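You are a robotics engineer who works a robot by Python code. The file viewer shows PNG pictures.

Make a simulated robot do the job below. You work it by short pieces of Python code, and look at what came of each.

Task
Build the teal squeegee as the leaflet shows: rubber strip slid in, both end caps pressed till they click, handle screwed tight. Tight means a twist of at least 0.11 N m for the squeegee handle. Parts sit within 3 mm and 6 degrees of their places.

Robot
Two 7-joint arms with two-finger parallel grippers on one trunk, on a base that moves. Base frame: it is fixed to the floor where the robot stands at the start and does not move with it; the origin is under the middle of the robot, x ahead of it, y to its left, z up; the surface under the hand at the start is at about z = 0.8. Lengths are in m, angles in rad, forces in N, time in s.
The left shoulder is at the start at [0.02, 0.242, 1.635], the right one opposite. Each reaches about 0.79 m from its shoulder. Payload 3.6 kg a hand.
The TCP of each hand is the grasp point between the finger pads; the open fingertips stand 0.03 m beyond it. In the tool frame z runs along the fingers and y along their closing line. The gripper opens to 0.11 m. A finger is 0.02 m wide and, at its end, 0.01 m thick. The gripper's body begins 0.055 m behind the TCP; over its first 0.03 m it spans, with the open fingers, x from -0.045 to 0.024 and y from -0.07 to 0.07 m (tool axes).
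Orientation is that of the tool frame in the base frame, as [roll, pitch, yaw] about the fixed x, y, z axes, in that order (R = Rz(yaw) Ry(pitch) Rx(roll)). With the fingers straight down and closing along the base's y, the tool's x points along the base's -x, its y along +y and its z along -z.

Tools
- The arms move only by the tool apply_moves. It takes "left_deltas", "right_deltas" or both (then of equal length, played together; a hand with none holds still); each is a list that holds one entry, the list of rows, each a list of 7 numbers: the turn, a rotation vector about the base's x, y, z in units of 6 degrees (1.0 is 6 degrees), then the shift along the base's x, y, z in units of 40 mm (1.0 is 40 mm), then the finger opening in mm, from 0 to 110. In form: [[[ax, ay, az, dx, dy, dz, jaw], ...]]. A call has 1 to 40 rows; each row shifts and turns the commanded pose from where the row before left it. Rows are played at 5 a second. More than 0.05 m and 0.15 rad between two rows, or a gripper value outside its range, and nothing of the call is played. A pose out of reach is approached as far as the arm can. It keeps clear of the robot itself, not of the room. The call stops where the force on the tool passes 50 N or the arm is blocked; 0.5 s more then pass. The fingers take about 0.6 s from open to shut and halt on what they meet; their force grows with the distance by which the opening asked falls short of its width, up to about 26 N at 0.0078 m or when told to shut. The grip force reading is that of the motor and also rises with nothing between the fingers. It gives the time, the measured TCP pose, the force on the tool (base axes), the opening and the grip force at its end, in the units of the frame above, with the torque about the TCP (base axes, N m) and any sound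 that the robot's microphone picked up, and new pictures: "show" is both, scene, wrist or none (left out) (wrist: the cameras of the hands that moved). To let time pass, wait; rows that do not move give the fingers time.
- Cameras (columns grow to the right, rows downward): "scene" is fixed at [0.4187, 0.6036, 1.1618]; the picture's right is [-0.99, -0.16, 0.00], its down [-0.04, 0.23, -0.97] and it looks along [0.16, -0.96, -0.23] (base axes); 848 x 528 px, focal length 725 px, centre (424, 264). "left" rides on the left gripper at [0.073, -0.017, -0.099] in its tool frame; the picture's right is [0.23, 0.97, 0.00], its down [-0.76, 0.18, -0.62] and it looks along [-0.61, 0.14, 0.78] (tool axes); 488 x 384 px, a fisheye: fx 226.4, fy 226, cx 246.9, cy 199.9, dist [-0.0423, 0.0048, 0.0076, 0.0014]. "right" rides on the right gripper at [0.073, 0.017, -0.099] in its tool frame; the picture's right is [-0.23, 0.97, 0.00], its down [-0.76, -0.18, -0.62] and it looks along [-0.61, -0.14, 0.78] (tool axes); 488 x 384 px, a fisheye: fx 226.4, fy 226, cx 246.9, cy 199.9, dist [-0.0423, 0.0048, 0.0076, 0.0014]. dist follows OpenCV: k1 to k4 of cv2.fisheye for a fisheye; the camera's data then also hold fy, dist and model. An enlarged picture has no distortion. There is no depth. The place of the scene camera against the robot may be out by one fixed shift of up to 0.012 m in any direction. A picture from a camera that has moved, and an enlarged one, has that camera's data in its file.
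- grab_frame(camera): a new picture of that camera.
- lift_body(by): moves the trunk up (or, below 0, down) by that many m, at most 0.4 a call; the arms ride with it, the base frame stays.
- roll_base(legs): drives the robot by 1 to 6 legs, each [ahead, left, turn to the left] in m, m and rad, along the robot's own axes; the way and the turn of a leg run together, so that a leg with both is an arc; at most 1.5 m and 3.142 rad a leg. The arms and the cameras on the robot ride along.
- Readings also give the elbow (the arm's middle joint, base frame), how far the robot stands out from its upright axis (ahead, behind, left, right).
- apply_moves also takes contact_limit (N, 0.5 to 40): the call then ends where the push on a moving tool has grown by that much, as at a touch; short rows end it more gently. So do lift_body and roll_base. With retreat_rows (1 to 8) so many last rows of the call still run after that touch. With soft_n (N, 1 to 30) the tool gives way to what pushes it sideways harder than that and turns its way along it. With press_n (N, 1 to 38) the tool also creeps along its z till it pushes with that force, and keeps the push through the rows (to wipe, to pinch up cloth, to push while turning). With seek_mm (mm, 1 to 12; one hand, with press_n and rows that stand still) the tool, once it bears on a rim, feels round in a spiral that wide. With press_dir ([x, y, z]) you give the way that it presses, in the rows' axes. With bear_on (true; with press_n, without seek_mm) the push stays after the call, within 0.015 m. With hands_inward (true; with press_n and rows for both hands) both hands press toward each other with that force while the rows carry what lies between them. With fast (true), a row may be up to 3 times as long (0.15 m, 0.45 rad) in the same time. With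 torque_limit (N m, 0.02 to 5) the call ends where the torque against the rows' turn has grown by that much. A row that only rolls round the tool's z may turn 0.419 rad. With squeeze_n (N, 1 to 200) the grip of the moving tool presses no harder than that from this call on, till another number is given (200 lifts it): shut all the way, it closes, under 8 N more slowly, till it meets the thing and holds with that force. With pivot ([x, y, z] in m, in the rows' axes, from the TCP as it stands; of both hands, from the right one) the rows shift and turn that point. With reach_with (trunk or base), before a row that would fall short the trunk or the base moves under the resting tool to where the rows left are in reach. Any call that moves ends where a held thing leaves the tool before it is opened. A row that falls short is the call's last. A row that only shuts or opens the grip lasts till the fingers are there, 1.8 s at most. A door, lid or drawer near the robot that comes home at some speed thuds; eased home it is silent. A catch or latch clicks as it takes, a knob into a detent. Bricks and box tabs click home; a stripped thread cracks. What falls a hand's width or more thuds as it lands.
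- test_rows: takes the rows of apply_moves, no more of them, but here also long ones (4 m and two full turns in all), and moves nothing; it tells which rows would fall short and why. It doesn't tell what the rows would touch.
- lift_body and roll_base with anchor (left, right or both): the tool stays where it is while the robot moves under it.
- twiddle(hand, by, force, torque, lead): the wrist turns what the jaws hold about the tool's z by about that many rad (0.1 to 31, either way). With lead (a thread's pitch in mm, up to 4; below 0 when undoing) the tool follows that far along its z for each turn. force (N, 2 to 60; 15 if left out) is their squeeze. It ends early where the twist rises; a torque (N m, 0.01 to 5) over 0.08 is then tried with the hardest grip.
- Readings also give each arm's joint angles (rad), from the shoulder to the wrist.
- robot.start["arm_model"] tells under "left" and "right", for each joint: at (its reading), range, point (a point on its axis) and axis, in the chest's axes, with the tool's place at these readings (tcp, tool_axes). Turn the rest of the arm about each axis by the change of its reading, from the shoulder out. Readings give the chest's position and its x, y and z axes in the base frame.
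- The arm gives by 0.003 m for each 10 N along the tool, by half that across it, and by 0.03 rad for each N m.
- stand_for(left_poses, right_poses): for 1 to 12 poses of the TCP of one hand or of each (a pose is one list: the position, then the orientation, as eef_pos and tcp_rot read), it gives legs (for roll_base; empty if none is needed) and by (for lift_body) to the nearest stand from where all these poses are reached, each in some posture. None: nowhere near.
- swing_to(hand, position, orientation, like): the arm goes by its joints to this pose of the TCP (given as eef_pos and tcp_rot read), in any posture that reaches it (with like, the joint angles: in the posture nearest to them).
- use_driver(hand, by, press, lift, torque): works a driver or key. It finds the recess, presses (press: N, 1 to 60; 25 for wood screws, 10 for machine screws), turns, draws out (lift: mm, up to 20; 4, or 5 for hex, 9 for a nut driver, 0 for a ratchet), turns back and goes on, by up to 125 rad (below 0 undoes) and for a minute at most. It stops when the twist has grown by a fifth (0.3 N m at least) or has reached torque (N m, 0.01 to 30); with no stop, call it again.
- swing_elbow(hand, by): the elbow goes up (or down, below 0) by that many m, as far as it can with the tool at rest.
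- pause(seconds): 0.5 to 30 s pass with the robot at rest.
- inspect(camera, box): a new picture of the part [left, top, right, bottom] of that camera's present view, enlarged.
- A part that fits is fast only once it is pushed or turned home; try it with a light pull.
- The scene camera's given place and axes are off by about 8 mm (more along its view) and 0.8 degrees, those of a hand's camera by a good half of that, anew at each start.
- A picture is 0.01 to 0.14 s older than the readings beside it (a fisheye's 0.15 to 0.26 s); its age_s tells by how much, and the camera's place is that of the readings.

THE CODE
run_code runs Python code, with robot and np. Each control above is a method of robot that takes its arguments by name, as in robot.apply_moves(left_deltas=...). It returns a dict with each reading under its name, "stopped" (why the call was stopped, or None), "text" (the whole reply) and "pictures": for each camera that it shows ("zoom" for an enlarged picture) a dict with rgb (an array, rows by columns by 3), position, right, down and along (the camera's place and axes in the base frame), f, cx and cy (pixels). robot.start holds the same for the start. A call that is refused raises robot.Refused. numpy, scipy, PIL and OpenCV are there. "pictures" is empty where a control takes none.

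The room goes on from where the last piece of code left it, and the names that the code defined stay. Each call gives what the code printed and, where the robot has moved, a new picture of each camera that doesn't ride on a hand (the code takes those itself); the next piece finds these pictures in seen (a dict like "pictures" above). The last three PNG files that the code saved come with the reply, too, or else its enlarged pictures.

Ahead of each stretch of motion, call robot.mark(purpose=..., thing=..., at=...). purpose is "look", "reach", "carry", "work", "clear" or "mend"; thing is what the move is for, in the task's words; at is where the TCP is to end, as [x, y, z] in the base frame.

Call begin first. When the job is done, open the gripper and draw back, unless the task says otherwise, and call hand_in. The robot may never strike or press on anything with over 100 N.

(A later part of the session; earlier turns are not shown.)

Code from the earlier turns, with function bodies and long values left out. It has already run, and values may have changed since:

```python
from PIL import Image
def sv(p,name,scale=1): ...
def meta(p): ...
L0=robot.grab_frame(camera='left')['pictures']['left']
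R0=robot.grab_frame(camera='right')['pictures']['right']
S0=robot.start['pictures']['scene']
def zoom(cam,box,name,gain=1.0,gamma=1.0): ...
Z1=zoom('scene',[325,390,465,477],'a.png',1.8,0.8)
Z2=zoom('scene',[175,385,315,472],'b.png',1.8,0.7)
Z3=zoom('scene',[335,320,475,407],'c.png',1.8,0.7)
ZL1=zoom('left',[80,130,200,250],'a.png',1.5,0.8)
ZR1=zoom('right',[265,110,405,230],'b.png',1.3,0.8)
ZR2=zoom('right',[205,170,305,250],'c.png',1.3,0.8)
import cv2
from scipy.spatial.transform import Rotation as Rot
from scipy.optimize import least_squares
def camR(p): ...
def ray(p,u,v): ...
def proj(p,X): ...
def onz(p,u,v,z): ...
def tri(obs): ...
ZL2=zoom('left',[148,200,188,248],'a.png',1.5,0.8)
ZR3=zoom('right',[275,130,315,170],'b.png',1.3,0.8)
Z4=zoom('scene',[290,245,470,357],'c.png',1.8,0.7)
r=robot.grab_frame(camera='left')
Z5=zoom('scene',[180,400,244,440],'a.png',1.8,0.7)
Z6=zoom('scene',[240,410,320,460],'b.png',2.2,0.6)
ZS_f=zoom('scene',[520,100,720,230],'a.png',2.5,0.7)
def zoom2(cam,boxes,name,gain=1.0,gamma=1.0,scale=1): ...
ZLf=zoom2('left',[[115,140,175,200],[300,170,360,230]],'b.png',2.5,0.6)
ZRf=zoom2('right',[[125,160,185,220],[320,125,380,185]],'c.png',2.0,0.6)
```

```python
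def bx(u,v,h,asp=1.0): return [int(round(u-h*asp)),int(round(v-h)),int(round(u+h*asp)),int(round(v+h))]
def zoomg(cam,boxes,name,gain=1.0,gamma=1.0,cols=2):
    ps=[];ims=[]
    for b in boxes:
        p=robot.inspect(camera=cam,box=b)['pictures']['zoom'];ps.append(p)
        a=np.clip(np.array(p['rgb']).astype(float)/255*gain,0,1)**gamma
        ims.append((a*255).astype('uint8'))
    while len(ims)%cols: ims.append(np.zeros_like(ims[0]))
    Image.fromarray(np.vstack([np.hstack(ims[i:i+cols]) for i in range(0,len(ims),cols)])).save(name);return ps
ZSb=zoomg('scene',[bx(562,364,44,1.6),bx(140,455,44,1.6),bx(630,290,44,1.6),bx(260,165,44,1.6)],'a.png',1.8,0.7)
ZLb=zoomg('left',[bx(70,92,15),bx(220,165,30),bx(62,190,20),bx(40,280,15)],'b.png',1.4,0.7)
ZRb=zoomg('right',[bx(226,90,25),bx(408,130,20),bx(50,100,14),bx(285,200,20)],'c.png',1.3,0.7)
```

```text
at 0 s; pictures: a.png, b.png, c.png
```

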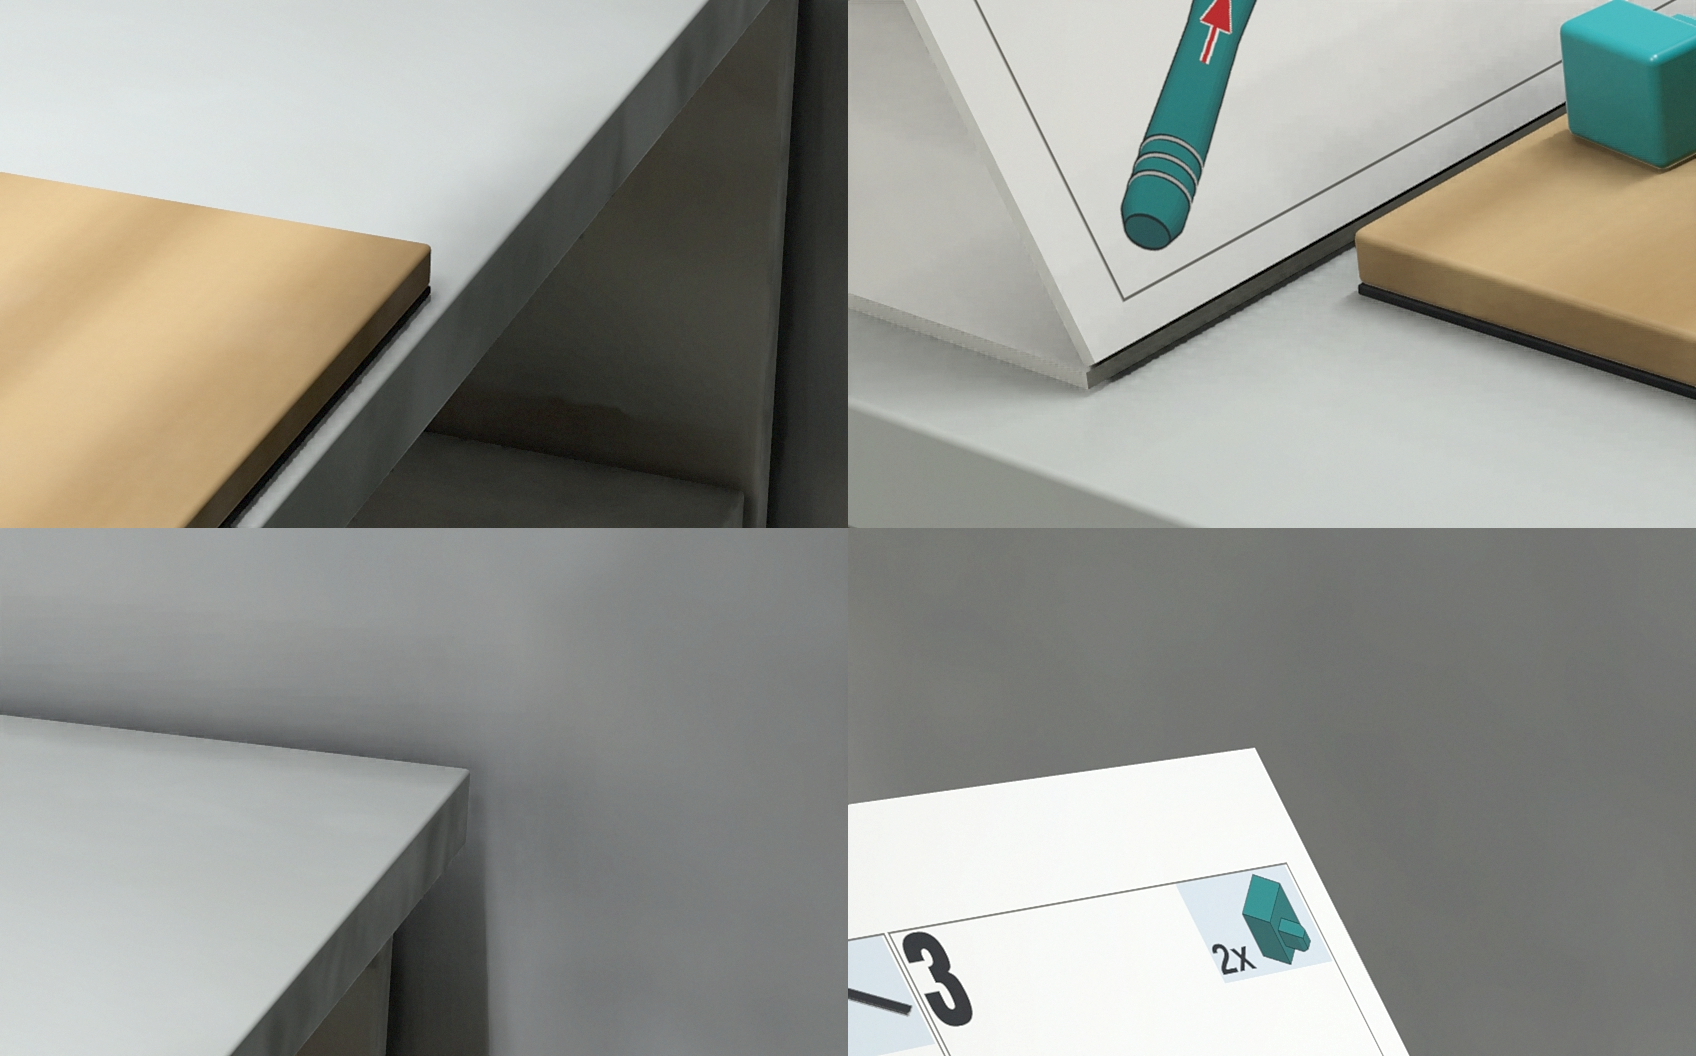

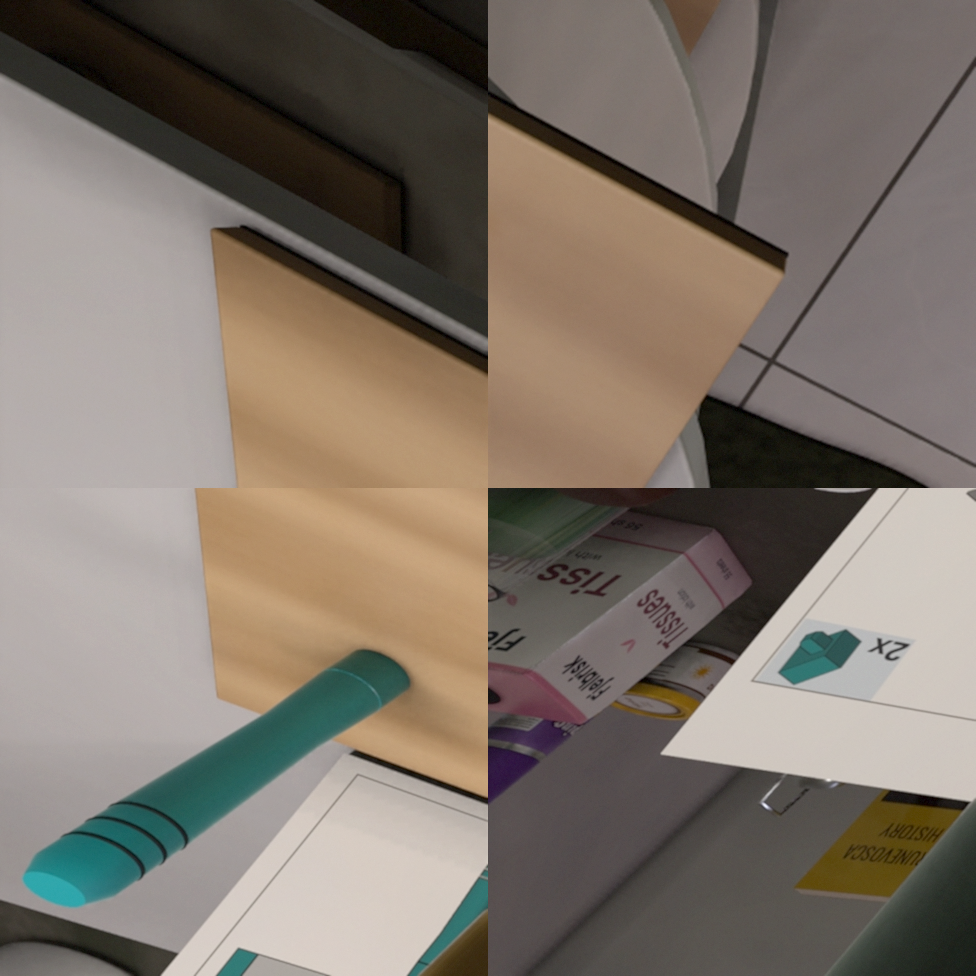

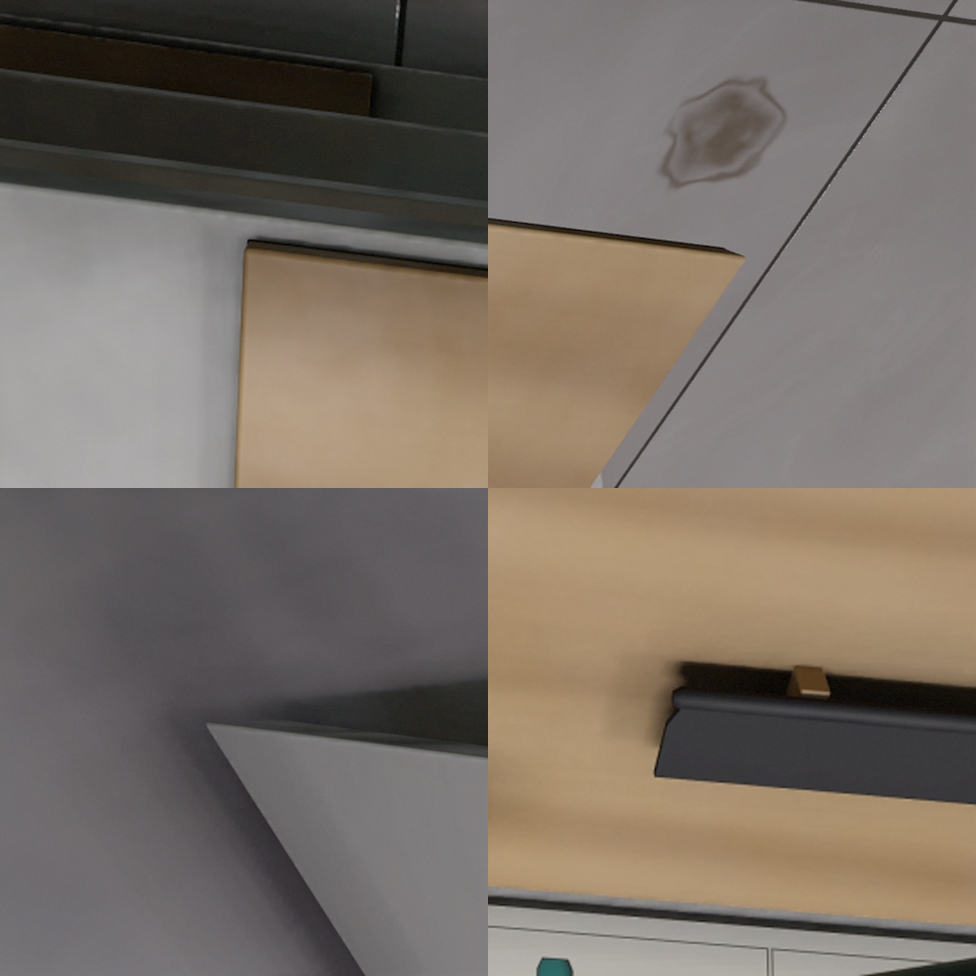

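```python
def orth(R):
    u,s,vt=np.linalg.svd(R); return u@vt
MOUNT={'left':(np.array([0.0725,-0.017,-0.099]),orth(np.array([[0.2285,0.9736,0],[-0.762,0.179,-0.6226],[-0.606,0.1424,0.7825]]).T)),
       'right':(np.array([0.0725,0.017,-0.099]),orth(np.array([[-0.2285,0.9736,0],[-0.762,-0.179,-0.6226],[-0.606,-0.1424,0.7825]]).T)),
       'scene':(np.array(S0['position']),camR(S0))}
def rpy(r): return Rot.from_euler('xyz',r).as_matrix()
def rv(v): return Rot.from_rotvec(v).as_matrix()
def fk(hand,r):
    m=robot.start['arm_model'][hand]; q=np.array(r[hand+'_joint angles'])-np.array(m['at'])
    R=np.eye(3);t=np.zeros(3)
    for a,p,d in zip(m['axis'],m['point'],q):
        a=np.array(a)/np.linalg.norm(a);Ri=rv(a*d);ti=np.array(p)-Ri@np.array(p)
        t=R@ti+t;R=R@Ri
    C=orth(np.array(r['chest axes']).T)
    return np.array(r['chest position'])+C@(R@np.array(m['tcp'])+t), C@R@orth(np.array(m['tool_axes']).T)
def pose(hand,r): return np.array(r[hand+'_eef_pos']),rpy(r[hand+'_tcp_rot'])
SHOT={'L0':('left',)+pose('left',robot.start),'R0':('right',)+pose('right',robot.start)}
OBS=[]  # (shot, normalized xy, point name or ('tool',shot,xyz), sigma rad)
def add(shot,p,u,v,name,sig=1.5):
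    OBS.append((shot,np.array([(u-p['cx'])/p['f'],(v-p['cy'])/p['f']]),name,sig/p['f']))
for (p,u,v,x,y) in [(ZLf[0],376,127,1,-1),(ZLf[0],381,283,-1,-1),(ZLf[1],141,103,1,1),(ZLf[1],64,250,-1,1)]: add('L0',p,u,v,('L0',(0.01*x,0.055*y,0.03)),4)
for (p,u,v,x,y) in [(ZRf[0],344,115,1,-1),(ZRf[0],425,268,-1,-1),(ZRf[1],76,156,1,1),(ZRf[1],74,324,-1,1)]: add('R0',p,u,v,('R0',(0.01*x,0.055*y,0.03)),4)
add('S',ZS_f,528,491,('L0',(0,0.063,0.03)),3); add('S',ZS_f,190,249,('R0',(0,0.063,0.03)),3)
add('S',ZS_f,382,377,('L0',(-0.01,-0.055,0.03)),3); add('S',ZS_f,141,210,('R0',(-0.01,-0.055,0.03)),3)
def addp(name,*obs):
    for s,p,u,v in obs: add(s,p,u,v,name)
addp('cT_lf',('S',Z1,123,301),('L0',ZL1,408,271))
addp('cT_ln',('S',Z1,261,336),('L0',ZL1,421,249),('R0',ZR1,361,234))
addp('cT_rf',('S',Z3,660,265),('L0',ZL1,83,127),('R0',ZR3,171,308))
addp('cT_rn',('S',Z3,777,287),('L0',ZL1,86,96),('R0',ZR3,197,201))
addp('cB_rn',('S',Z3,776,390),('L0',ZL1,107,83),('R0',ZR3,185,161))
addp('cB_ln',('S',Z1,264,462),('L0',ZL1,427,232))
addp('s_r',('S',Z3,135,197),('L0',ZL1,76,256),('R0',ZRb[3],655-488,776-488))
addp('s_l',('S',Z2,429,206),('L0',ZL2,161,261))
addp('b_rn',('S',ZSb[0],431,245),('L0',ZLb[0],212,230),('R0',ZRb[0],244,249))
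addp('b_ln',('L0',ZLb[1],785-488,273),('R0',ZRb[1],746-488,257))
addp('b_rf',('S',Z3,216,50),('L0',ZLb[2],216,697-488),('R0',ZR2,60,268))
addp('b_lf',('S',ZSb[1],1355-848,233),('L0',ZL2,325,410))
addp('t_rn',('S',ZSb[2],470,769-528),('R0',ZRb[2],207,724-488))
addp('leaf_tr',('S',ZSb[3],1255-848,747-528),('L0',ZLb[3],661-488,755-488))
addp('leaf_tr2',('S',ZSb[3],1287-848,863-528),('L0',ZLb[3],752-488,681-488))
addp('leaf_br2',('S',Z4,248,433),('L0',ZLb[2],357,774-488),('R0',ZR2,157,301))
addp('h_top',('S',Z4,420,36),('L0',ZLb[2],54,889-488))
SAMEZ=[['cT_lf','cT_ln','cT_rf','cT_rn'],['cB_rn','cB_ln','b_rn','b_ln','b_rf','b_lf'],['s_r','s_l']]
CAL={k:np.zeros(6) for k in MOUNT}; DS={}; PTS={}
def handpose(s,DS_=None):
    DS_=DS if DS_ is None else DS_
    h,p,R=SHOT[s]; d=DS_.get(s,np.zeros(6)); return p+d[:3],rv(d[3:])@R
def mount(h,CAL_=None):
    c=(CAL if CAL_ is None else CAL_)[h]; return MOUNT[h][0]+c[:3],rv(c[3:])@MOUNT[h][1]
def campose(s,CAL_=None,DS_=None):
    if s=='S': return mount('scene',CAL_)
    p,R=handpose(s,DS_); t,M=mount(SHOT[s][0],CAL_); return p+R@t,R@M
def ba(verbose=True):
    names=sorted({o[2] for o in OBS if isinstance(o[2],str)}); shots=sorted({o[0] for o in OBS if o[0]!='S'}|{o[2][0] for o in OBS if not isinstance(o[2],str)})
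    for n in names:
        if n not in PTS:
            A=np.zeros((3,3));b=np.zeros(3)
            for s,q,nm,sg in OBS:
                if nm==n:
                    o,R=campose(s);d=R@np.r_[q,1];d/=np.linalg.norm(d);M=np.eye(3)-np.outer(d,d);A+=M;b+=M@o
            A[2,2]+=1e-4;b[2]+=1e-4*0.82
            PTS[n]=np.linalg.solve(A,b)
    cams=['scene','left','right']
    x0=np.concatenate([CAL[c] for c in cams]+[DS.get(s,np.zeros(6)) for s in shots]+[PTS[n] for n in names])
    def un(x):
        C={c:x[6*i:6*i+6] for i,c in enumerate(cams)};k=18
        D={s:x[k+6*i:k+6*i+6] for i,s in enumerate(shots)};k+=6*len(shots)
        P={n:x[k+3*i:k+3*i+3] for i,n in enumerate(names)};return C,D,P
    def f(x):
        C,D,P=un(x);res=[];cp={s:campose(s,C,D) for s in shots+['S']};hp={s:handpose(s,D) for s in shots}
        for s,q,n,sg in OBS:
            X=P[n] if isinstance(n,str) else hp[n[0]][0]+hp[n[0]][1]@np.array(n[1])
            c=cp[s][1].T@(X-cp[s][0]);res+=list((c[:2]/c[2]-q)/sg)
        res+=list(C['scene'][:3]/0.01)+list(C['scene'][3:]/0.012)
        for h in('left','right'): res+=list(C[h][:3]/0.003)+list(C[h][3:]/0.007)
        for s in shots: res+=list(D[s][:3]/0.0007)+list(D[s][3:]/0.001)
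        for g in SAMEZ:
            z=np.array([P[n][2] for n in g]);res+=list((z-z.mean())/0.0002)
        return np.array(res)
    sol=least_squares(f,x0,x_scale=0.001,loss='soft_l1',f_scale=2)
    C,D,P=un(sol.x);CAL.update(C);DS.update(D);PTS.update(P)
    r=f(sol.x)
    if verbose:
        for c in cams: print(c,CAL[c])
        for s in shots: print(s,DS[s])
        for n in names: print(n,PTS[n])
    print('rms',np.sqrt(np.mean(r[:2*len(OBS)]**2)))
    for i,o in enumerate(OBS):
        if np.abs(r[2*i:2*i+2]).max()>2: print('  big',o[0],o[2],r[2*i:2*i+2])
ba()
```

```text
scene [-0.01   -0.0006  0.008   0.0111 -0.007  -0.0168]
left [ 0.0081  0.0034  0.0007 -0.0007 -0.003   0.0013]
right [-0.0026 -0.0023  0.0008 -0.0085  0.0079 -0.0066]
L0 [-0.     -0.0006 -0.0005 -0.     -0.0001 -0.0002]
R0 [0.0001 0.0006 0.0004 0.0003 0.0002 0.0001]
b_lf [ 0.7782 -0.0173  0.8124]
b_ln [0.4968 0.0805 0.8124]
b_rf [ 0.6404 -0.4128  0.8124]
b_rn [ 0.3592 -0.3136  0.8124]
cB_ln [ 0.5553 -0.0136  0.8124]
cB_rn [ 0.4831 -0.22    0.8125]
cT_lf [ 0.5796 -0.0217  0.8347]
cT_ln [ 0.5552 -0.0132  0.8347]
cT_rf [ 0.5076 -0.229   0.8346]
cT_rn [ 0.483  -0.2205  0.8346]
h_top [ 0.609  -0.3387  0.9472]
leaf_br2 [ 0.6731 -0.3708  0.8122]
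leaf_tr [ 0.8079 -0.4267  1.0661]
leaf_tr2 [ 0.7966 -0.4138  1.0392]
s_l [ 0.6981 -0.0641  0.8287]
s_r [ 0.6266 -0.2689  0.8287]
t_rn [ 0.2063 -0.734   0.8022]
rms 0.47737765500968954
at 0 s; pictures: none, as the robot has not moved
```

```python
def cray(s,p,u,v):
    o,R=campose(s);d=R@np.array([(u-p['cx'])/p['f'],(v-p['cy'])/p['f'],1]);return o,d/np.linalg.norm(d)
def cproj(s,p,X):
    o,R=campose(s);c=R.T@(np.array(X)-o)
    if p.get('model')=='fisheye':
        r=np.hypot(c[0],c[1]); th=np.arctan2(r,c[2]); k=p['dist']
        td=th*(1+k[0]*th**2+k[1]*th**4+k[2]*th**6+k[3]*th**8)
        return np.array([p['cx']+p['f']*td*c[0]/r,p['cy']+p['fy']*td*c[1]/r])
    return np.array([p['cx']+p['f']*c[0]/c[2],p['cy']+p['f']*c[1]/c[2]])
def onpl(s,p,u,v,P0,n):
    o,d=cray(s,p,u,v);return o+d*np.dot(np.array(P0)-o,n)/np.dot(d,n)
EZ=np.array([0,0,1.])
def cz(s,p,u,v,z): return onpl(s,p,u,v,[0,0,z],EZ)
def chframe():
    l=(PTS['cT_lf']+PTS['cT_ln'])/2;r=(PTS['cT_rf']+PTS['cT_rn'])/2
    V=l-r;V[2]=0;V/=np.linalg.norm(V);U=np.cross(V,EZ);C=(l+r)/2-0.011*EZ
    return C,U,V
C,U,V=chframe();F=np.array([U,V,EZ]).T;print(C,U,V)
loc=lambda X:np.round(1000*F.T@(X-C),2)
print('end face')
for n,(u,v) in dict(tf=(123,301),tn=(261,336),bn=(264,462),bf=(127,427),sock1=(197,358),sock2=(244,370),sock3=(245,420),sock4=(198,408),gr1=(144,349),gr2=(181,358),gr3=(182,398),gr4=(146,389),sl_t=(125,353),sl_b=(125,374),sl_bi=(145,379)).items():
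    print(n,loc(onpl('S',Z1,u,v,PTS['cT_ln'],V)))
print('stud tip',loc(onpl('S',Z1,734,160,C,V)),'stud top/bot',loc(onpl('S',Z1,700,124,C,V)),loc(onpl('S',Z1,690,181,C,V)),'boss face',loc(onpl('S',Z1,664,144,C,V)),loc(onpl('S',Z1,673,82,C,V)),loc(onpl('S',Z1,652,207,C,V)))
print('stud tip z',loc(cz('S',Z1,734,160,C[2])),loc(cz('S',Z1,664,144,C[2])), loc(cz('L0',ZLf[0],213,143,C[2])))
print('strip end')
for n,(u,v) in dict(top=(62,95),bot=(62,113),k=(196,132),bead=(274,159),b1=(274,145),b2=(275,174)).items():
    print(n,loc(onpl('S',Z6,u,v,PTS['s_l'],V)))
print('support',loc(cz('S',Z6,528,158,0.8124)),loc(cz('S',Z6,579,131,0.8124)),loc(cz('S',Z3,150,357,0.8124)),loc(cz('S',Z3,170,346,0.8124)))
print('capB top',[loc(cz('L0',ZL2,u,v,0.8335)) for u,v in [(219,141),(248,124),(314,176),(284,196)]],'peg',[loc(cz('L0',ZL2,u,v,0.8274)) for u,v in [(234,175),(254,190)]])
print('capA top',[loc(cz('L0',ZL2,u,v,0.8335)) for u,v in [(154,387),(189,345),(224,361),(190,404)]],'peg',[loc(cz('L0',ZL2,u,v,0.8274)) for u,v in [(131,348),(138,337)]])
print('capB bot',[loc(cz('S',Z6,u,v,0.8124)) for u,v in [(349,442),(414,497),(651,417)]])
print('capA bot',[loc(cz('S',Z5,u,v,0.8124)) for u,v in [(125,437),(333,521),(461,460)]])
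print('handle',loc(PTS['h_top']))
for u,v in [(394,470),(467,470),(396,332),(459,332),(384,120),(461,120),(384,62),(459,62),(391,37),(449,37)]:
    d=PTS['h_top']-campose('S')[0];d[2]=0;d/=np.linalg.norm(d);X=onpl('S',Z4,u,v,PTS['h_top'],d);print(np.round(1000*np.dot(X-PTS['h_top'],np.cross(d,EZ)),1),round(X[2],4))
```

```text
[ 0.5314 -0.1211  0.8236] [ 0.9446 -0.3283  0.    ] [0.3283 0.9446 0.    ]
end face
tf [ 12.96 109.73  11.05]
tn [-13.   109.73  11.04]
bn [-12.85 109.73 -11.01]
bf [ 13.12 109.73 -11.33]
sock1 [ -0.82 109.73   4.3 ]
sock2 [ -9.62 109.73   4.32]
sock3 [ -9.52 109.73  -4.46]
sock4 [ -0.69 109.73  -4.53]
gr1 [  9.26 109.73   3.47]
gr2 [  2.23 109.73   3.57]
gr3 [  2.3  109.73  -3.5 ]
gr4 [  9.16 109.73  -3.59]
sl_t [ 12.96 109.73   1.87]
sl_b [ 13.11 109.73  -1.89]
sl_bi [  9.28 109.73  -1.84]
stud tip [-42.9  -0.    0.1] stud top/bot [-36.22  -0.     5.59] [-34.2   -0.    -5.84] boss face [-29.05  -0.     0.22] [-30.91  -0.    12.56] [-26.58   0.   -12.58]
stud tip z [-42.81  -0.18   0.  ] [-28.85  -0.4    0.  ] [-42.69  -0.33   0.  ]
strip end
top [138.99 108.59   4.95]
bot [139.17 108.59   2.95]
k [121.99 108.59   4.67]
bead [112.3  108.59   3.91]
b1 [112.18 108.59   5.43]
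b2 [112.3  108.59   2.3 ]
support [109.66  73.07 -11.25] [108.73  65.79 -11.25] [109.62 -67.82 -11.25] [109.   -74.57 -11.25]
capB top [array([ 76.21, 106.96,   9.85]), array([ 65.61, 111.71,   9.85]), array([ 74.76, 134.45,   9.85]), array([ 87.01, 129.95,   9.85])] peg [array([ 93.24, 115.32,   3.75]), array([ 95.94, 122.29,   3.75])]
capA top [array([190.11, 124.32,   9.85]), array([164.64, 127.34,   9.85]), array([166.06, 139.03,   9.85]), array([192.08, 136.68,   9.85])] peg [array([183.68, 112.84,   3.75]), array([177.38, 113.13,   3.75])]
capB bot [array([ 88.2 , 128.38, -11.25]), array([ 76.01, 133.98, -11.25]), array([ 65.38, 111.57, -11.25])]
capA bot [array([193.65, 135.93, -11.25]), array([168.35, 139.15, -11.25]), array([166.56, 126.83, -11.25])]
handle [ 144.78 -180.02  123.59]
-10.9 0.8149
10.8 0.8142
-9.2 0.858
9.3 0.8574
-11.0 0.9225
11.3 0.922
-10.6 0.9398
11.0 0.9393
-8.4 0.9472
8.3 0.9468
at 0 s; pictures: none, as the robot has not moved
```

```python
W=lambda u,v,z:C+F@np.array([u,v,z])/1000
def Rdown(xdir):
    x=np.array(xdir,float);x/=np.linalg.norm(x);z=-EZ;return np.array([x,np.cross(z,x),z]).T
def Rzy(z,y):
    z=np.array(z,float);z/=np.linalg.norm(z);y=np.array(y,float);y=y-z*(y@z);y/=np.linalg.norm(y);return np.array([np.cross(y,z),y,z]).T
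eul=lambda R:list(Rot.from_matrix(R).as_euler('xyz'))
P6=lambda p,R:[float(a) for a in list(p)+eul(R)]
pegB=0.924*U-0.383*V; pegA=-0.12*U-0.993*V
LP={'hold':(W(0,45,33.5),Rdown(V)),'capA':(W(180,136,23),Rdown(-pegA)),'pressA':(W(0,122,23),Rdown(V)),'hold2':(W(0,-30,33.5),Rdown(V)),'screw':(W(-30,10,110),Rzy(-V,-EZ))}
RP={'strip':(W(124,-90,26),Rdown(-V)),'pre':(W(18,-338,22),Rdown(-V)),'push':(W(8,-120,23),Rdown(-V)),'capB':(W(72,122,23),Rdown(-pegB)),'handle':(W(145,-180,120),Rdown(-U)),'screw':(W(-60,-23,290),Rdown(-U))}
r=robot.stand_for(left_poses=[P6(*v) for v in LP.values()],right_poses=[P6(*v) for v in RP.values()]);print(r['text'])
for k,v in LP.items(): print('L',k,robot.stand_for(left_poses=[P6(*v)])['text'])
for k,v in RP.items(): print('R',k,robot.stand_for(right_poses=[P6(*v)])['text'])
z=zoom('left',[150,0,330,130],'a.png',1.6,0.7)
```

```text
legs: [[0.15, 0.0, 0.0], [0.0, 0.0, -0.262]]
by: -0.6
L hold legs: [[0.075, -0.075, 0.0]]
by: -0.5
L capA legs: [[0.15, -0.15, 0.0]]
by: -0.6
L pressA legs: [[0.075, 0.0, 0.0]]
by: -0.5
L hold2 legs: [[0.075, -0.075, 0.0]]
by: -0.5
L screw legs: []
by: -0.6
R strip legs: [[0.075, 0.0, 0.0]]
by: -0.5
R pre legs: []
by: -0.4
R push legs: []
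by: -0.4
R capB legs: [[0.075, 0.0, 0.0]]
by: -0.6
R handle legs: [[0.15, 0.0, 0.0]]
by: -0.3
R screw legs: []
by: -0.2
at 0 s; pictures: scene, a.png
```

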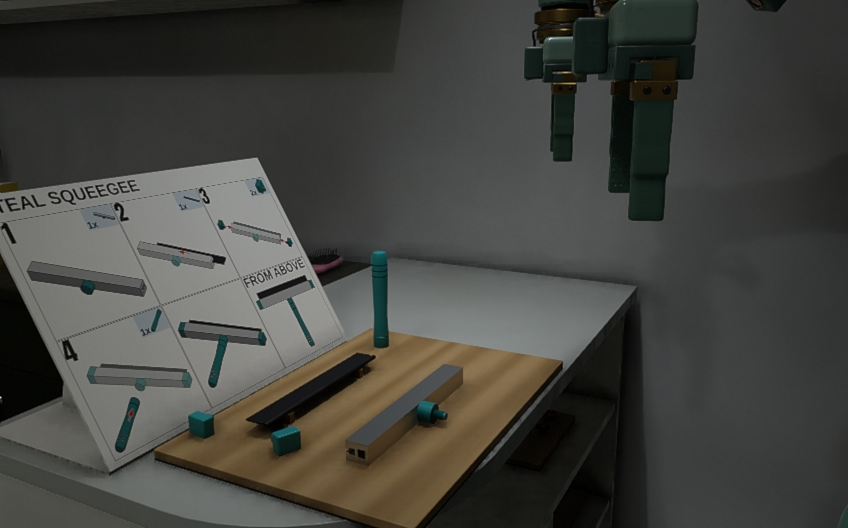

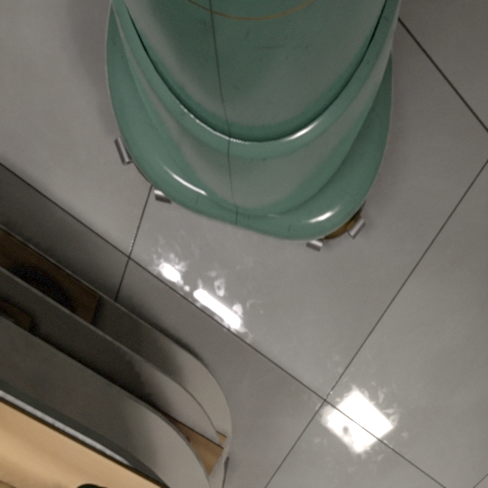

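```python
print('wheels',[cz('L0',z,u,v,0.04) for u,v in [(123,160),(163,201),(316,248),(358,232)]])
print('skirt',[cz('L0',z,235,228,h) for h in (0.05,0.15,0.25)], 'ring',[cz('L0',z,230,152,h) for h in (0.3,0.5,0.7)])
print('cabinet foot',[loc(cz('L0',z,u,v,0.0)) for u,v in [(0,165),(185,345),(215,375)]], loc(PTS['t_rn']))
AM=robot.start['arm_model']
def fkq(hand,q):
    m=AM[hand];R=np.eye(3);t=np.zeros(3);pts=[];axs=[]
    for a,p,d in zip(m['axis'],m['point'],np.array(q)-np.array(m['at'])):
        a=np.array(a)/np.linalg.norm(a);p=np.array(p);pts.append(R@p+t);axs.append(R@a)
        Ri=cv2.Rodrigues(a*d)[0];t=R@(p-Ri@p)+t;R=R@Ri
    return R@np.array(m['tcp'])+t,R@orth(np.array(m['tool_axes']).T),np.array(pts),np.array(axs)
def ik(hand,p,R,q0,it=200):
    q=np.array(q0,float);rg=np.array(AM[hand]['range'])
    for i in range(it):
        t,Q,pts,axs=fkq(hand,q);e=np.r_[p-t,0.2*Rot.from_matrix(R@Q.T).as_rotvec()]
        if np.linalg.norm(e)<1e-4:break
        J=np.vstack([np.cross(axs,t-pts).T,0.2*axs.T]);n=np.linalg.norm(e);e=e*min(1,0.02/n)
        q=np.clip(q+J.T@np.linalg.solve(J@J.T+1e-4*np.eye(6),e),rg[:,0]+0.03,rg[:,1]-0.03)
    t,Q,pts,axs=fkq(hand,q)
    return q,np.linalg.norm(np.r_[p-t,0.2*Rot.from_matrix(R@Q.T).as_rotvec()]),pts[3]
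q=np.array(AM['left']['at']);
for e in (0.05,0.2,0.4,0.6,0.8):
    q[3]=e;pts=fkq('left',q)[2];print(e,np.linalg.norm(pts[5]-pts[1]))
for zs in (1.28,1.2):
    O=W(-365,15,0);O[2]=zs;print('--',O)
    for h,D in(('left',LP),('right',RP)):
        for k,(p,R) in D.items():
            q,e,el=ik(h,F.T@(p-O),F.T@R,AM[h]['at']);print(h,k,np.round(q,2),round(e,4),np.round(loc(O+F@el)))
```

```text
wheels [array([ 0.1439, -0.2657,  0.04  ]), array([ 0.1869, -0.1803,  0.04  ]), array([0.1849, 0.1701, 0.04  ]), array([0.1369, 0.2547, 0.04  ])]
skirt [array([ 0.1945, -0.018 ,  0.05  ]), array([ 0.1999, -0.0104,  0.15  ]), array([ 0.2052, -0.0028,  0.25  ])] ring [array([ 0.1205, -0.023 ,  0.3   ]), array([ 0.1503, -0.0026,  0.5   ]), array([0.1801, 0.0179, 0.7   ])]
cabinet foot [array([-168.01, -499.63, -823.65]), array([ -75.46,  -17.2 , -823.65]), array([ -54.04,   85.82, -823.65])] [-105.83 -685.63  -21.48]
0.05 0.6011842560255511
0.2 0.6027394960762326
0.4 0.5995511893209147
0.6 0.5903820155276571
0.8 0.5753240499139395
-- [0.1915 0.0129 1.28  ]
left hold [ 0.38  0.01 -0.74  1.56  1.13 -2.32  0.06] 0.0001 [-209.  240.  175.]
left capA [ 0.92 -0.03 -0.69  0.58  1.03 -1.68 -0.79] 0.0 [-84. 229. 285.]
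left pressA [ 0.33  0.2  -0.67  1.68  1.19 -2.28 -0.04] 0.0 [-225.  299.  171.]
left hold2 [ 0.46 -0.16 -0.83  1.34  1.03 -2.22  0.08] 0.0 [-192.  185.  193.]
left screw [-0.   -0.14 -0.03  1.54  2.03 -1.87  0.56] 0.0 [-317.  213.  148.]
right strip [ 0.63 -0.02 -0.49  1.08  0.94 -2.03 -0.45] 0.0 [-141. -206.  220.]
right pre [ 0.17  0.48 -0.14  1.64  1.26 -2.17 -0.66] 0.0001 [-269. -368.  188.]
right push [ 0.23  0.09 -0.44  1.69  1.07 -2.36 -0.23] 0.0 [-249. -242.  159.]
right capB [ 0.83 -0.37 -0.82  0.54  0.87 -1.69  1.71] 0.053 [-124.  -93.  280.]
right handle [ 0.66 -0.21  0.13  1.29  0.73 -2.52  0.92] 0.0 [-134. -167.  233.]
right screw [ 0.36 -0.37 -0.22  2.22 -0.27 -2.83  0.68] 0.3015 [-217. -108.  197.]
-- [0.1915 0.0129 1.2   ]
left hold [ 0.51  0.03 -0.77  1.73  1.69 -2.83  0.6 ] 0.0001 [-176.  247.  113.]
left capA [ 0.89  0.02 -0.58  0.92  1.18 -2.11 -0.53] 0.0 [-87. 247. 200.]
left pressA [ 0.41  0.2  -0.64  1.86  1.72 -2.83  0.47] 0.0001 [-200.  300.  103.]
left hold2 [ 0.41 -0.33 -0.62  1.53  1.21 -2.78  0.34] 0.0 [-209.  141.  119.]
left screw [-0.   -0.2  -0.01  1.81  2.02 -1.97  0.88] 0.0 [-317.  194.   71.]
right strip [ 0.64 -0.08 -0.35  1.29  1.12 -2.48 -0.22] 0.0 [-138. -191.  145.]
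right pre [ 0.23  0.45 -0.02  1.82  1.66 -2.73 -0.26] 0.0 [-252. -361.  109.]
right push [ 0.4   0.23 -0.57  1.87  1.72 -2.83  0.4 ] 0.0 [-204. -283.  103.]
right capB [ 0.84 -0.37 -0.82  0.88  1.11 -2.1   1.98] 0.0029 [-122.  -93.  202.]
right handle [ 0.82 -0.37  0.37  1.4   0.66 -2.83  0.97] 0.0128 [-112. -123.  195.]
right screw [ 0.73 -0.37 -0.14  2.2  -0.63 -2.83  0.6 ] 0.3642 [-131. -110.  180.]
at 0 s; pictures: none, as the robot has not moved
```

```python
LP['screw']=(W(0,-30,100),Rzy(-V,-EZ)); RP['screw']=(W(-30,-63,275),Rdown(-U))
for u0,v0,zs in ((-350,50,1.28),(-350,50,1.25),(-350,50,1.43)):
    O=W(u0,v0,0);O[2]=zs;print('--',O)
    for h,D in(('left',LP),('right',RP)):
        for k,(p,R) in D.items():
            if (k=='screw')!=(zs>1.4): continue
            q,e,el=ik(h,F.T@(p-O),F.T@R,AM[h]['at']);print(h,k,np.round(q,2),round(e,4),np.round(loc(O+F@el)))
```

```text
-- [0.2172 0.041  1.28  ]
left hold [ 0.38 -0.06 -0.79  1.53  1.08 -2.32  0.11] 0.0 [-198.  251.  176.]
left capA [ 0.88 -0.07 -0.72  0.66  1.03 -1.73 -0.69] 0.0001 [-78. 252. 276.]
left pressA [ 0.31  0.13 -0.72  1.68  1.15 -2.31  0.03] 0.0 [-214.  312.  167.]
left hold2 [ 0.47 -0.24 -0.87  1.28  0.98 -2.18  0.12] 0.0001 [-180.  196.  199.]
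right strip [ 0.55  0.05 -0.44  1.23  1.   -2.12 -0.44] 0.0 [-145. -195.  204.]
right pre [ 0.12  0.55 -0.07  1.65  1.29 -2.13 -0.73] 0.0 [-271. -353.  195.]
right push [ 0.16  0.16 -0.38  1.78  1.12 -2.38 -0.25] 0.0 [-253. -232.  156.]
right capB [ 0.6  -0.37 -0.61  0.9   0.71 -1.94  1.73] 0.0001 [-150.  -63.  235.]
right handle [ 0.62 -0.18  0.2   1.39  0.78 -2.6   0.89] 0.0001 [-128. -141.  223.]
-- [0.2172 0.041  1.25  ]
left hold [ 0.36 -0.12 -0.72  1.6   1.17 -2.53  0.21] 0.0001 [-202.  237.  146.]
left capA [ 0.86 -0.04 -0.68  0.81  1.08 -1.9  -0.58] 0.0 [-79. 262. 242.]
left pressA [ 0.3   0.08 -0.65  1.76  1.26 -2.53  0.14] 0.0 [-216.  298.  135.]
left hold2 [ 0.45 -0.27 -0.82  1.36  1.04 -2.36  0.2 ] 0.0 [-183.  188.  170.]
right strip [ 0.55  0.03 -0.4   1.31  1.07 -2.28 -0.36] 0.0 [-144. -191.  175.]
right pre [ 0.13  0.54 -0.02  1.73  1.39 -2.3  -0.63] 0.0001 [-267. -350.  164.]
right push [ 0.17  0.1  -0.31  1.86  1.24 -2.62 -0.13] 0.0 [-251. -212.  124.]
right capB [ 0.6  -0.37 -0.6   1.01  0.79 -2.1   1.81] 0.0001 [-150.  -63.  205.]
right handle [ 0.67 -0.25  0.28  1.44  0.78 -2.75  0.93] 0.0 [-119. -122.  206.]
-- [0.2172 0.041  1.43  ]
left screw [ 0.55 -0.24  0.78  0.11  1.25 -1.61 -0.48] 0.0178 [-152.  237.  355.]
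right screw [ 0.05 -0.37 -0.07  2.09  0.68 -2.83  1.09] 0.0758 [-288.  -76.  318.]
at 0 s; pictures: none, as the robot has not moved
```

```python
LAST=dict(robot.start)
def upd(r,show=True):
    LAST.update({k:v for k,v in r.items() if k!='pictures'})
    if show: print(r['text'])
    return r
fl=lambda p:[round(float(a),4) for a in p]
robot.mark(purpose='reach',thing='rubber strip',at=fl(W(124,-45,26)))
r=upd(robot.roll_base(legs=[[0.208,0.077,-0.3345]]))
SHOT['L1']=('left',)+pose('left',LAST);SHOT['R1']=('right',)+pose('right',LAST)
L1=robot.grab_frame(camera='left')['pictures']['left']; sv(L1,'l.png',2)
R1=robot.grab_frame(camera='right')['pictures']['right']; sv(R1,'r.png',2)
for h,p in(('left',L1),('right',R1)):
    print(loc(pose(h,LAST)[0]),loc(fk(h,LAST)[0]),loc(p['position']-pose(h,LAST)[1]@MOUNT[h][0]))
```

```text
clock: 3.8
left_eef_pos: [0.5629, 0.0116, 1.1162]
left_tcp_rot: [-3.14, -0.002, 2.809]
left_ft_force: [-0.3, -0.5, 0.6]
left_torque: [-0.01, 0.0, 0.02]
left_opening: 0.11
left_grasp_force: 0.1
left_joint angles: [0.124, -0.019, -0.501, 1.477, 0.675, -1.944, 1.133]
left_elbow: [0.3671, 0.2238, 1.33]
right_eef_pos: [0.48, -0.3432, 1.1131]
right_tcp_rot: [3.141, -0.002, 2.809]
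right_ft_force: [0.4, 0.4, 0.4]
right_torque: [0.01, 0.0, -0.01]
right_opening: 0.1099
right_grasp_force: 0.1
right_joint angles: [0.119, 0.084, 0.016, 1.464, 0.709, -1.93, 0.6]
right_elbow: [0.2051, -0.2413, 1.3291]
trunk travel left (down, up): [-0.748, 0.015]
robot x, y, heading: [0.2142, 0.043, -0.332]
stands out: [0.432, 0.301, 0.303, 0.348]
chest position: [0.2171, 0.043, 1.6345]
chest axes: [[0.9451, -0.3269, -0.0004], [0.3269, 0.9451, -0.0002], [0.0005, 0.0001, 1.0]]
[-13.78 135.73 292.55] [-13.38 136.73 292.79] [-13.72 135.67 290.78]
[  24.4  -226.62  289.45] [  23.37 -225.04  290.87] [  23.19 -227.37  291.3 ]
at 4 s; pictures: scene, l.png, r.png
```

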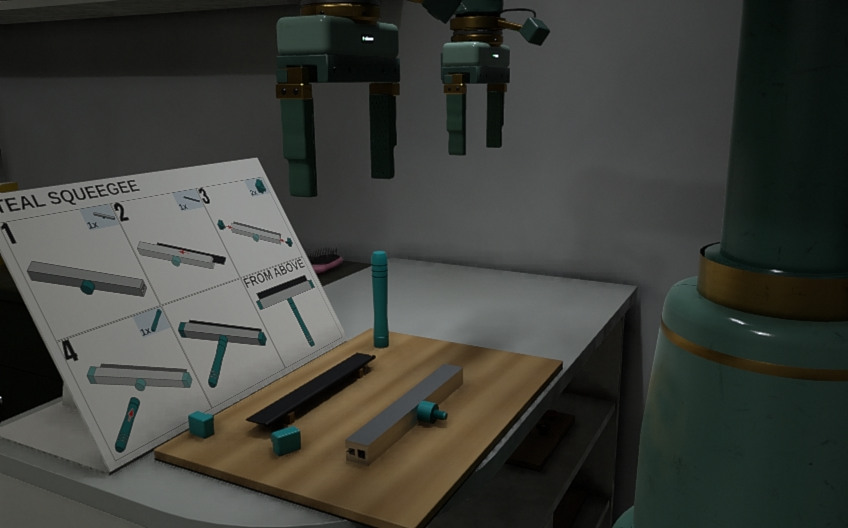

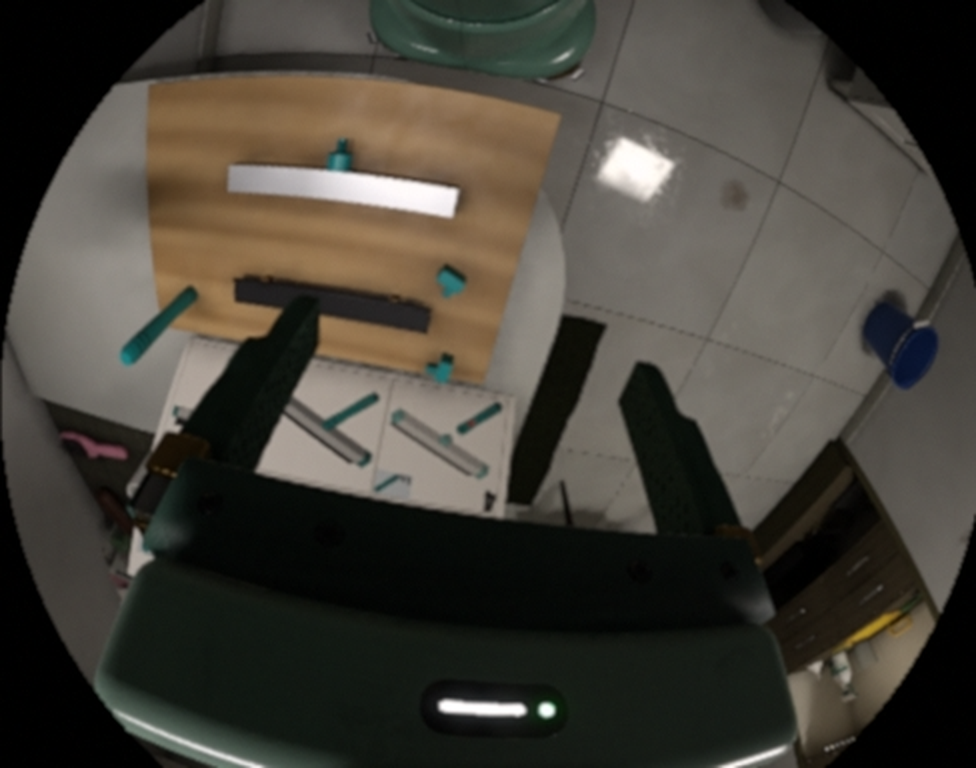

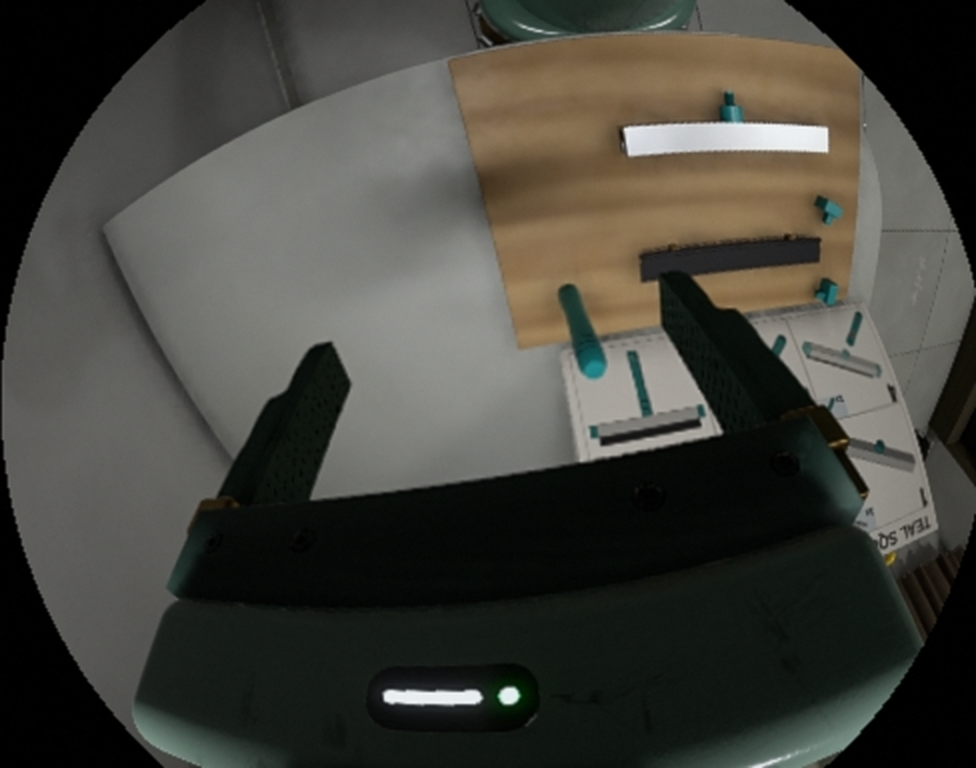

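```python
from PIL import ImageDraw
def newshot(h,name,save=None):
    p=robot.grab_frame(camera=h)['pictures'][h]
    p1,R1_=pose(h,LAST);p2,R2_=fk(h,LAST);R3=camR(p)@MOUNT[h][1].T
    R=orth(R1_+R2_+R3);p3=p['position']-R@MOUNT[h][0]
    SHOT[name]=(h,(p1+p2+p3)/3,R);DS.pop(name,None);FULL[name]=p
    if save: sv(p,save,2)
    return p
FULL={'S':S0}
newshot('left','L1');newshot('right','R1')
for s,h,p in(('L0','left',L0),('R0','right',R0)):
    p1,Ra=pose(h,robot.start);p2,Rb=fk(h,robot.start);R=orth(Ra+Rb+camR(p)@MOUNT[h][1].T);SHOT[s]=(h,(p1+p2+p['position']-R@MOUNT[h][0])/3,R)
def camof(s): return 'scene' if s=='S' else SHOT[s][0]
def zat(s,X,half=None):
    u,v=cproj(s,FULL[s],X);Wd,H=(848,528) if s=='S' else (488,384)
    half=half or (44 if s=='S' else 30);asp=1.6 if s=='S' else 1
    u=np.clip(u,half*asp+1,Wd-half*asp-1);v=np.clip(v,half+1,H-half-1)
    return robot.inspect(camera=camof(s),box=bx(u,v,half,asp))['pictures']['zoom']
def tone(p,gain=1.4,gamma=0.7): return ((np.clip(np.array(p['rgb']).astype(float)/255*gain,0,1)**gamma)*255).astype('uint8')
def wp(n): return PTS[n] if isinstance(n,str) else handpose(n[0])[0]+handpose(n[0])[1]@np.array(n[1])
def tiles(items,name,cols=5,gain=1.4,gamma=0.7):
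    # tiles 200 px, 2x magnified, centre = prediction
    global TL; TL=[];ims=[]
    for s,n in items:
        X=wp(n);p=zat(s,X);q=cproj(s,p,X)
        M=np.array([[0.5,0,q[0]-50],[0,0.5,q[1]-50]])
        a=cv2.warpAffine(tone(p,gain,gamma),M,(200,200),flags=cv2.INTER_CUBIC|cv2.WARP_INVERSE_MAP)
        im=Image.fromarray(a);d=ImageDraw.Draw(im);d.ellipse([99,99,101,101],fill=(255,0,0));d.text((3,3),f'{len(TL)} {s} {n}',fill=(255,255,0));d.rectangle([0,0,199,199],outline=(0,0,0))
        ims.append(np.array(im));TL.append((s,n,p,q))
    while len(ims)%cols: ims.append(np.zeros_like(ims[0]))
    Image.fromarray(np.vstack([np.hstack(ims[i:i+cols]) for i in range(0,len(ims),cols)])).save(name)
def take(pts,cols=5,sig=1.5):
    for u,v in pts:
        i=int(v//200)*cols+int(u//200);s,n,p,q=TL[i];add(s,p,q[0]+(u%200-100)/2,q[1]+(v%200-100)/2,n,sig if isinstance(n,str) else 3)
nm=['cT_lf','cT_ln','cT_rf','cT_rn','s_r','s_l','b_rn','b_lf','h_top','leaf_br2']
tiles([('L1',n) for n in nm]+[('R1',n) for n in nm]+[('L1','b_ln'),('R1','b_rf'),('R1','t_rn'),('S',('L1',(-0.01,-0.055,0.03))),('S',('R1',(-0.01,-0.055,0.03)))],'a.png')
zg=zoom('scene',[400,0,600,160],'b.png',2.2,0.7)
```

```text
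at 4 s; pictures: a.png, b.png
```

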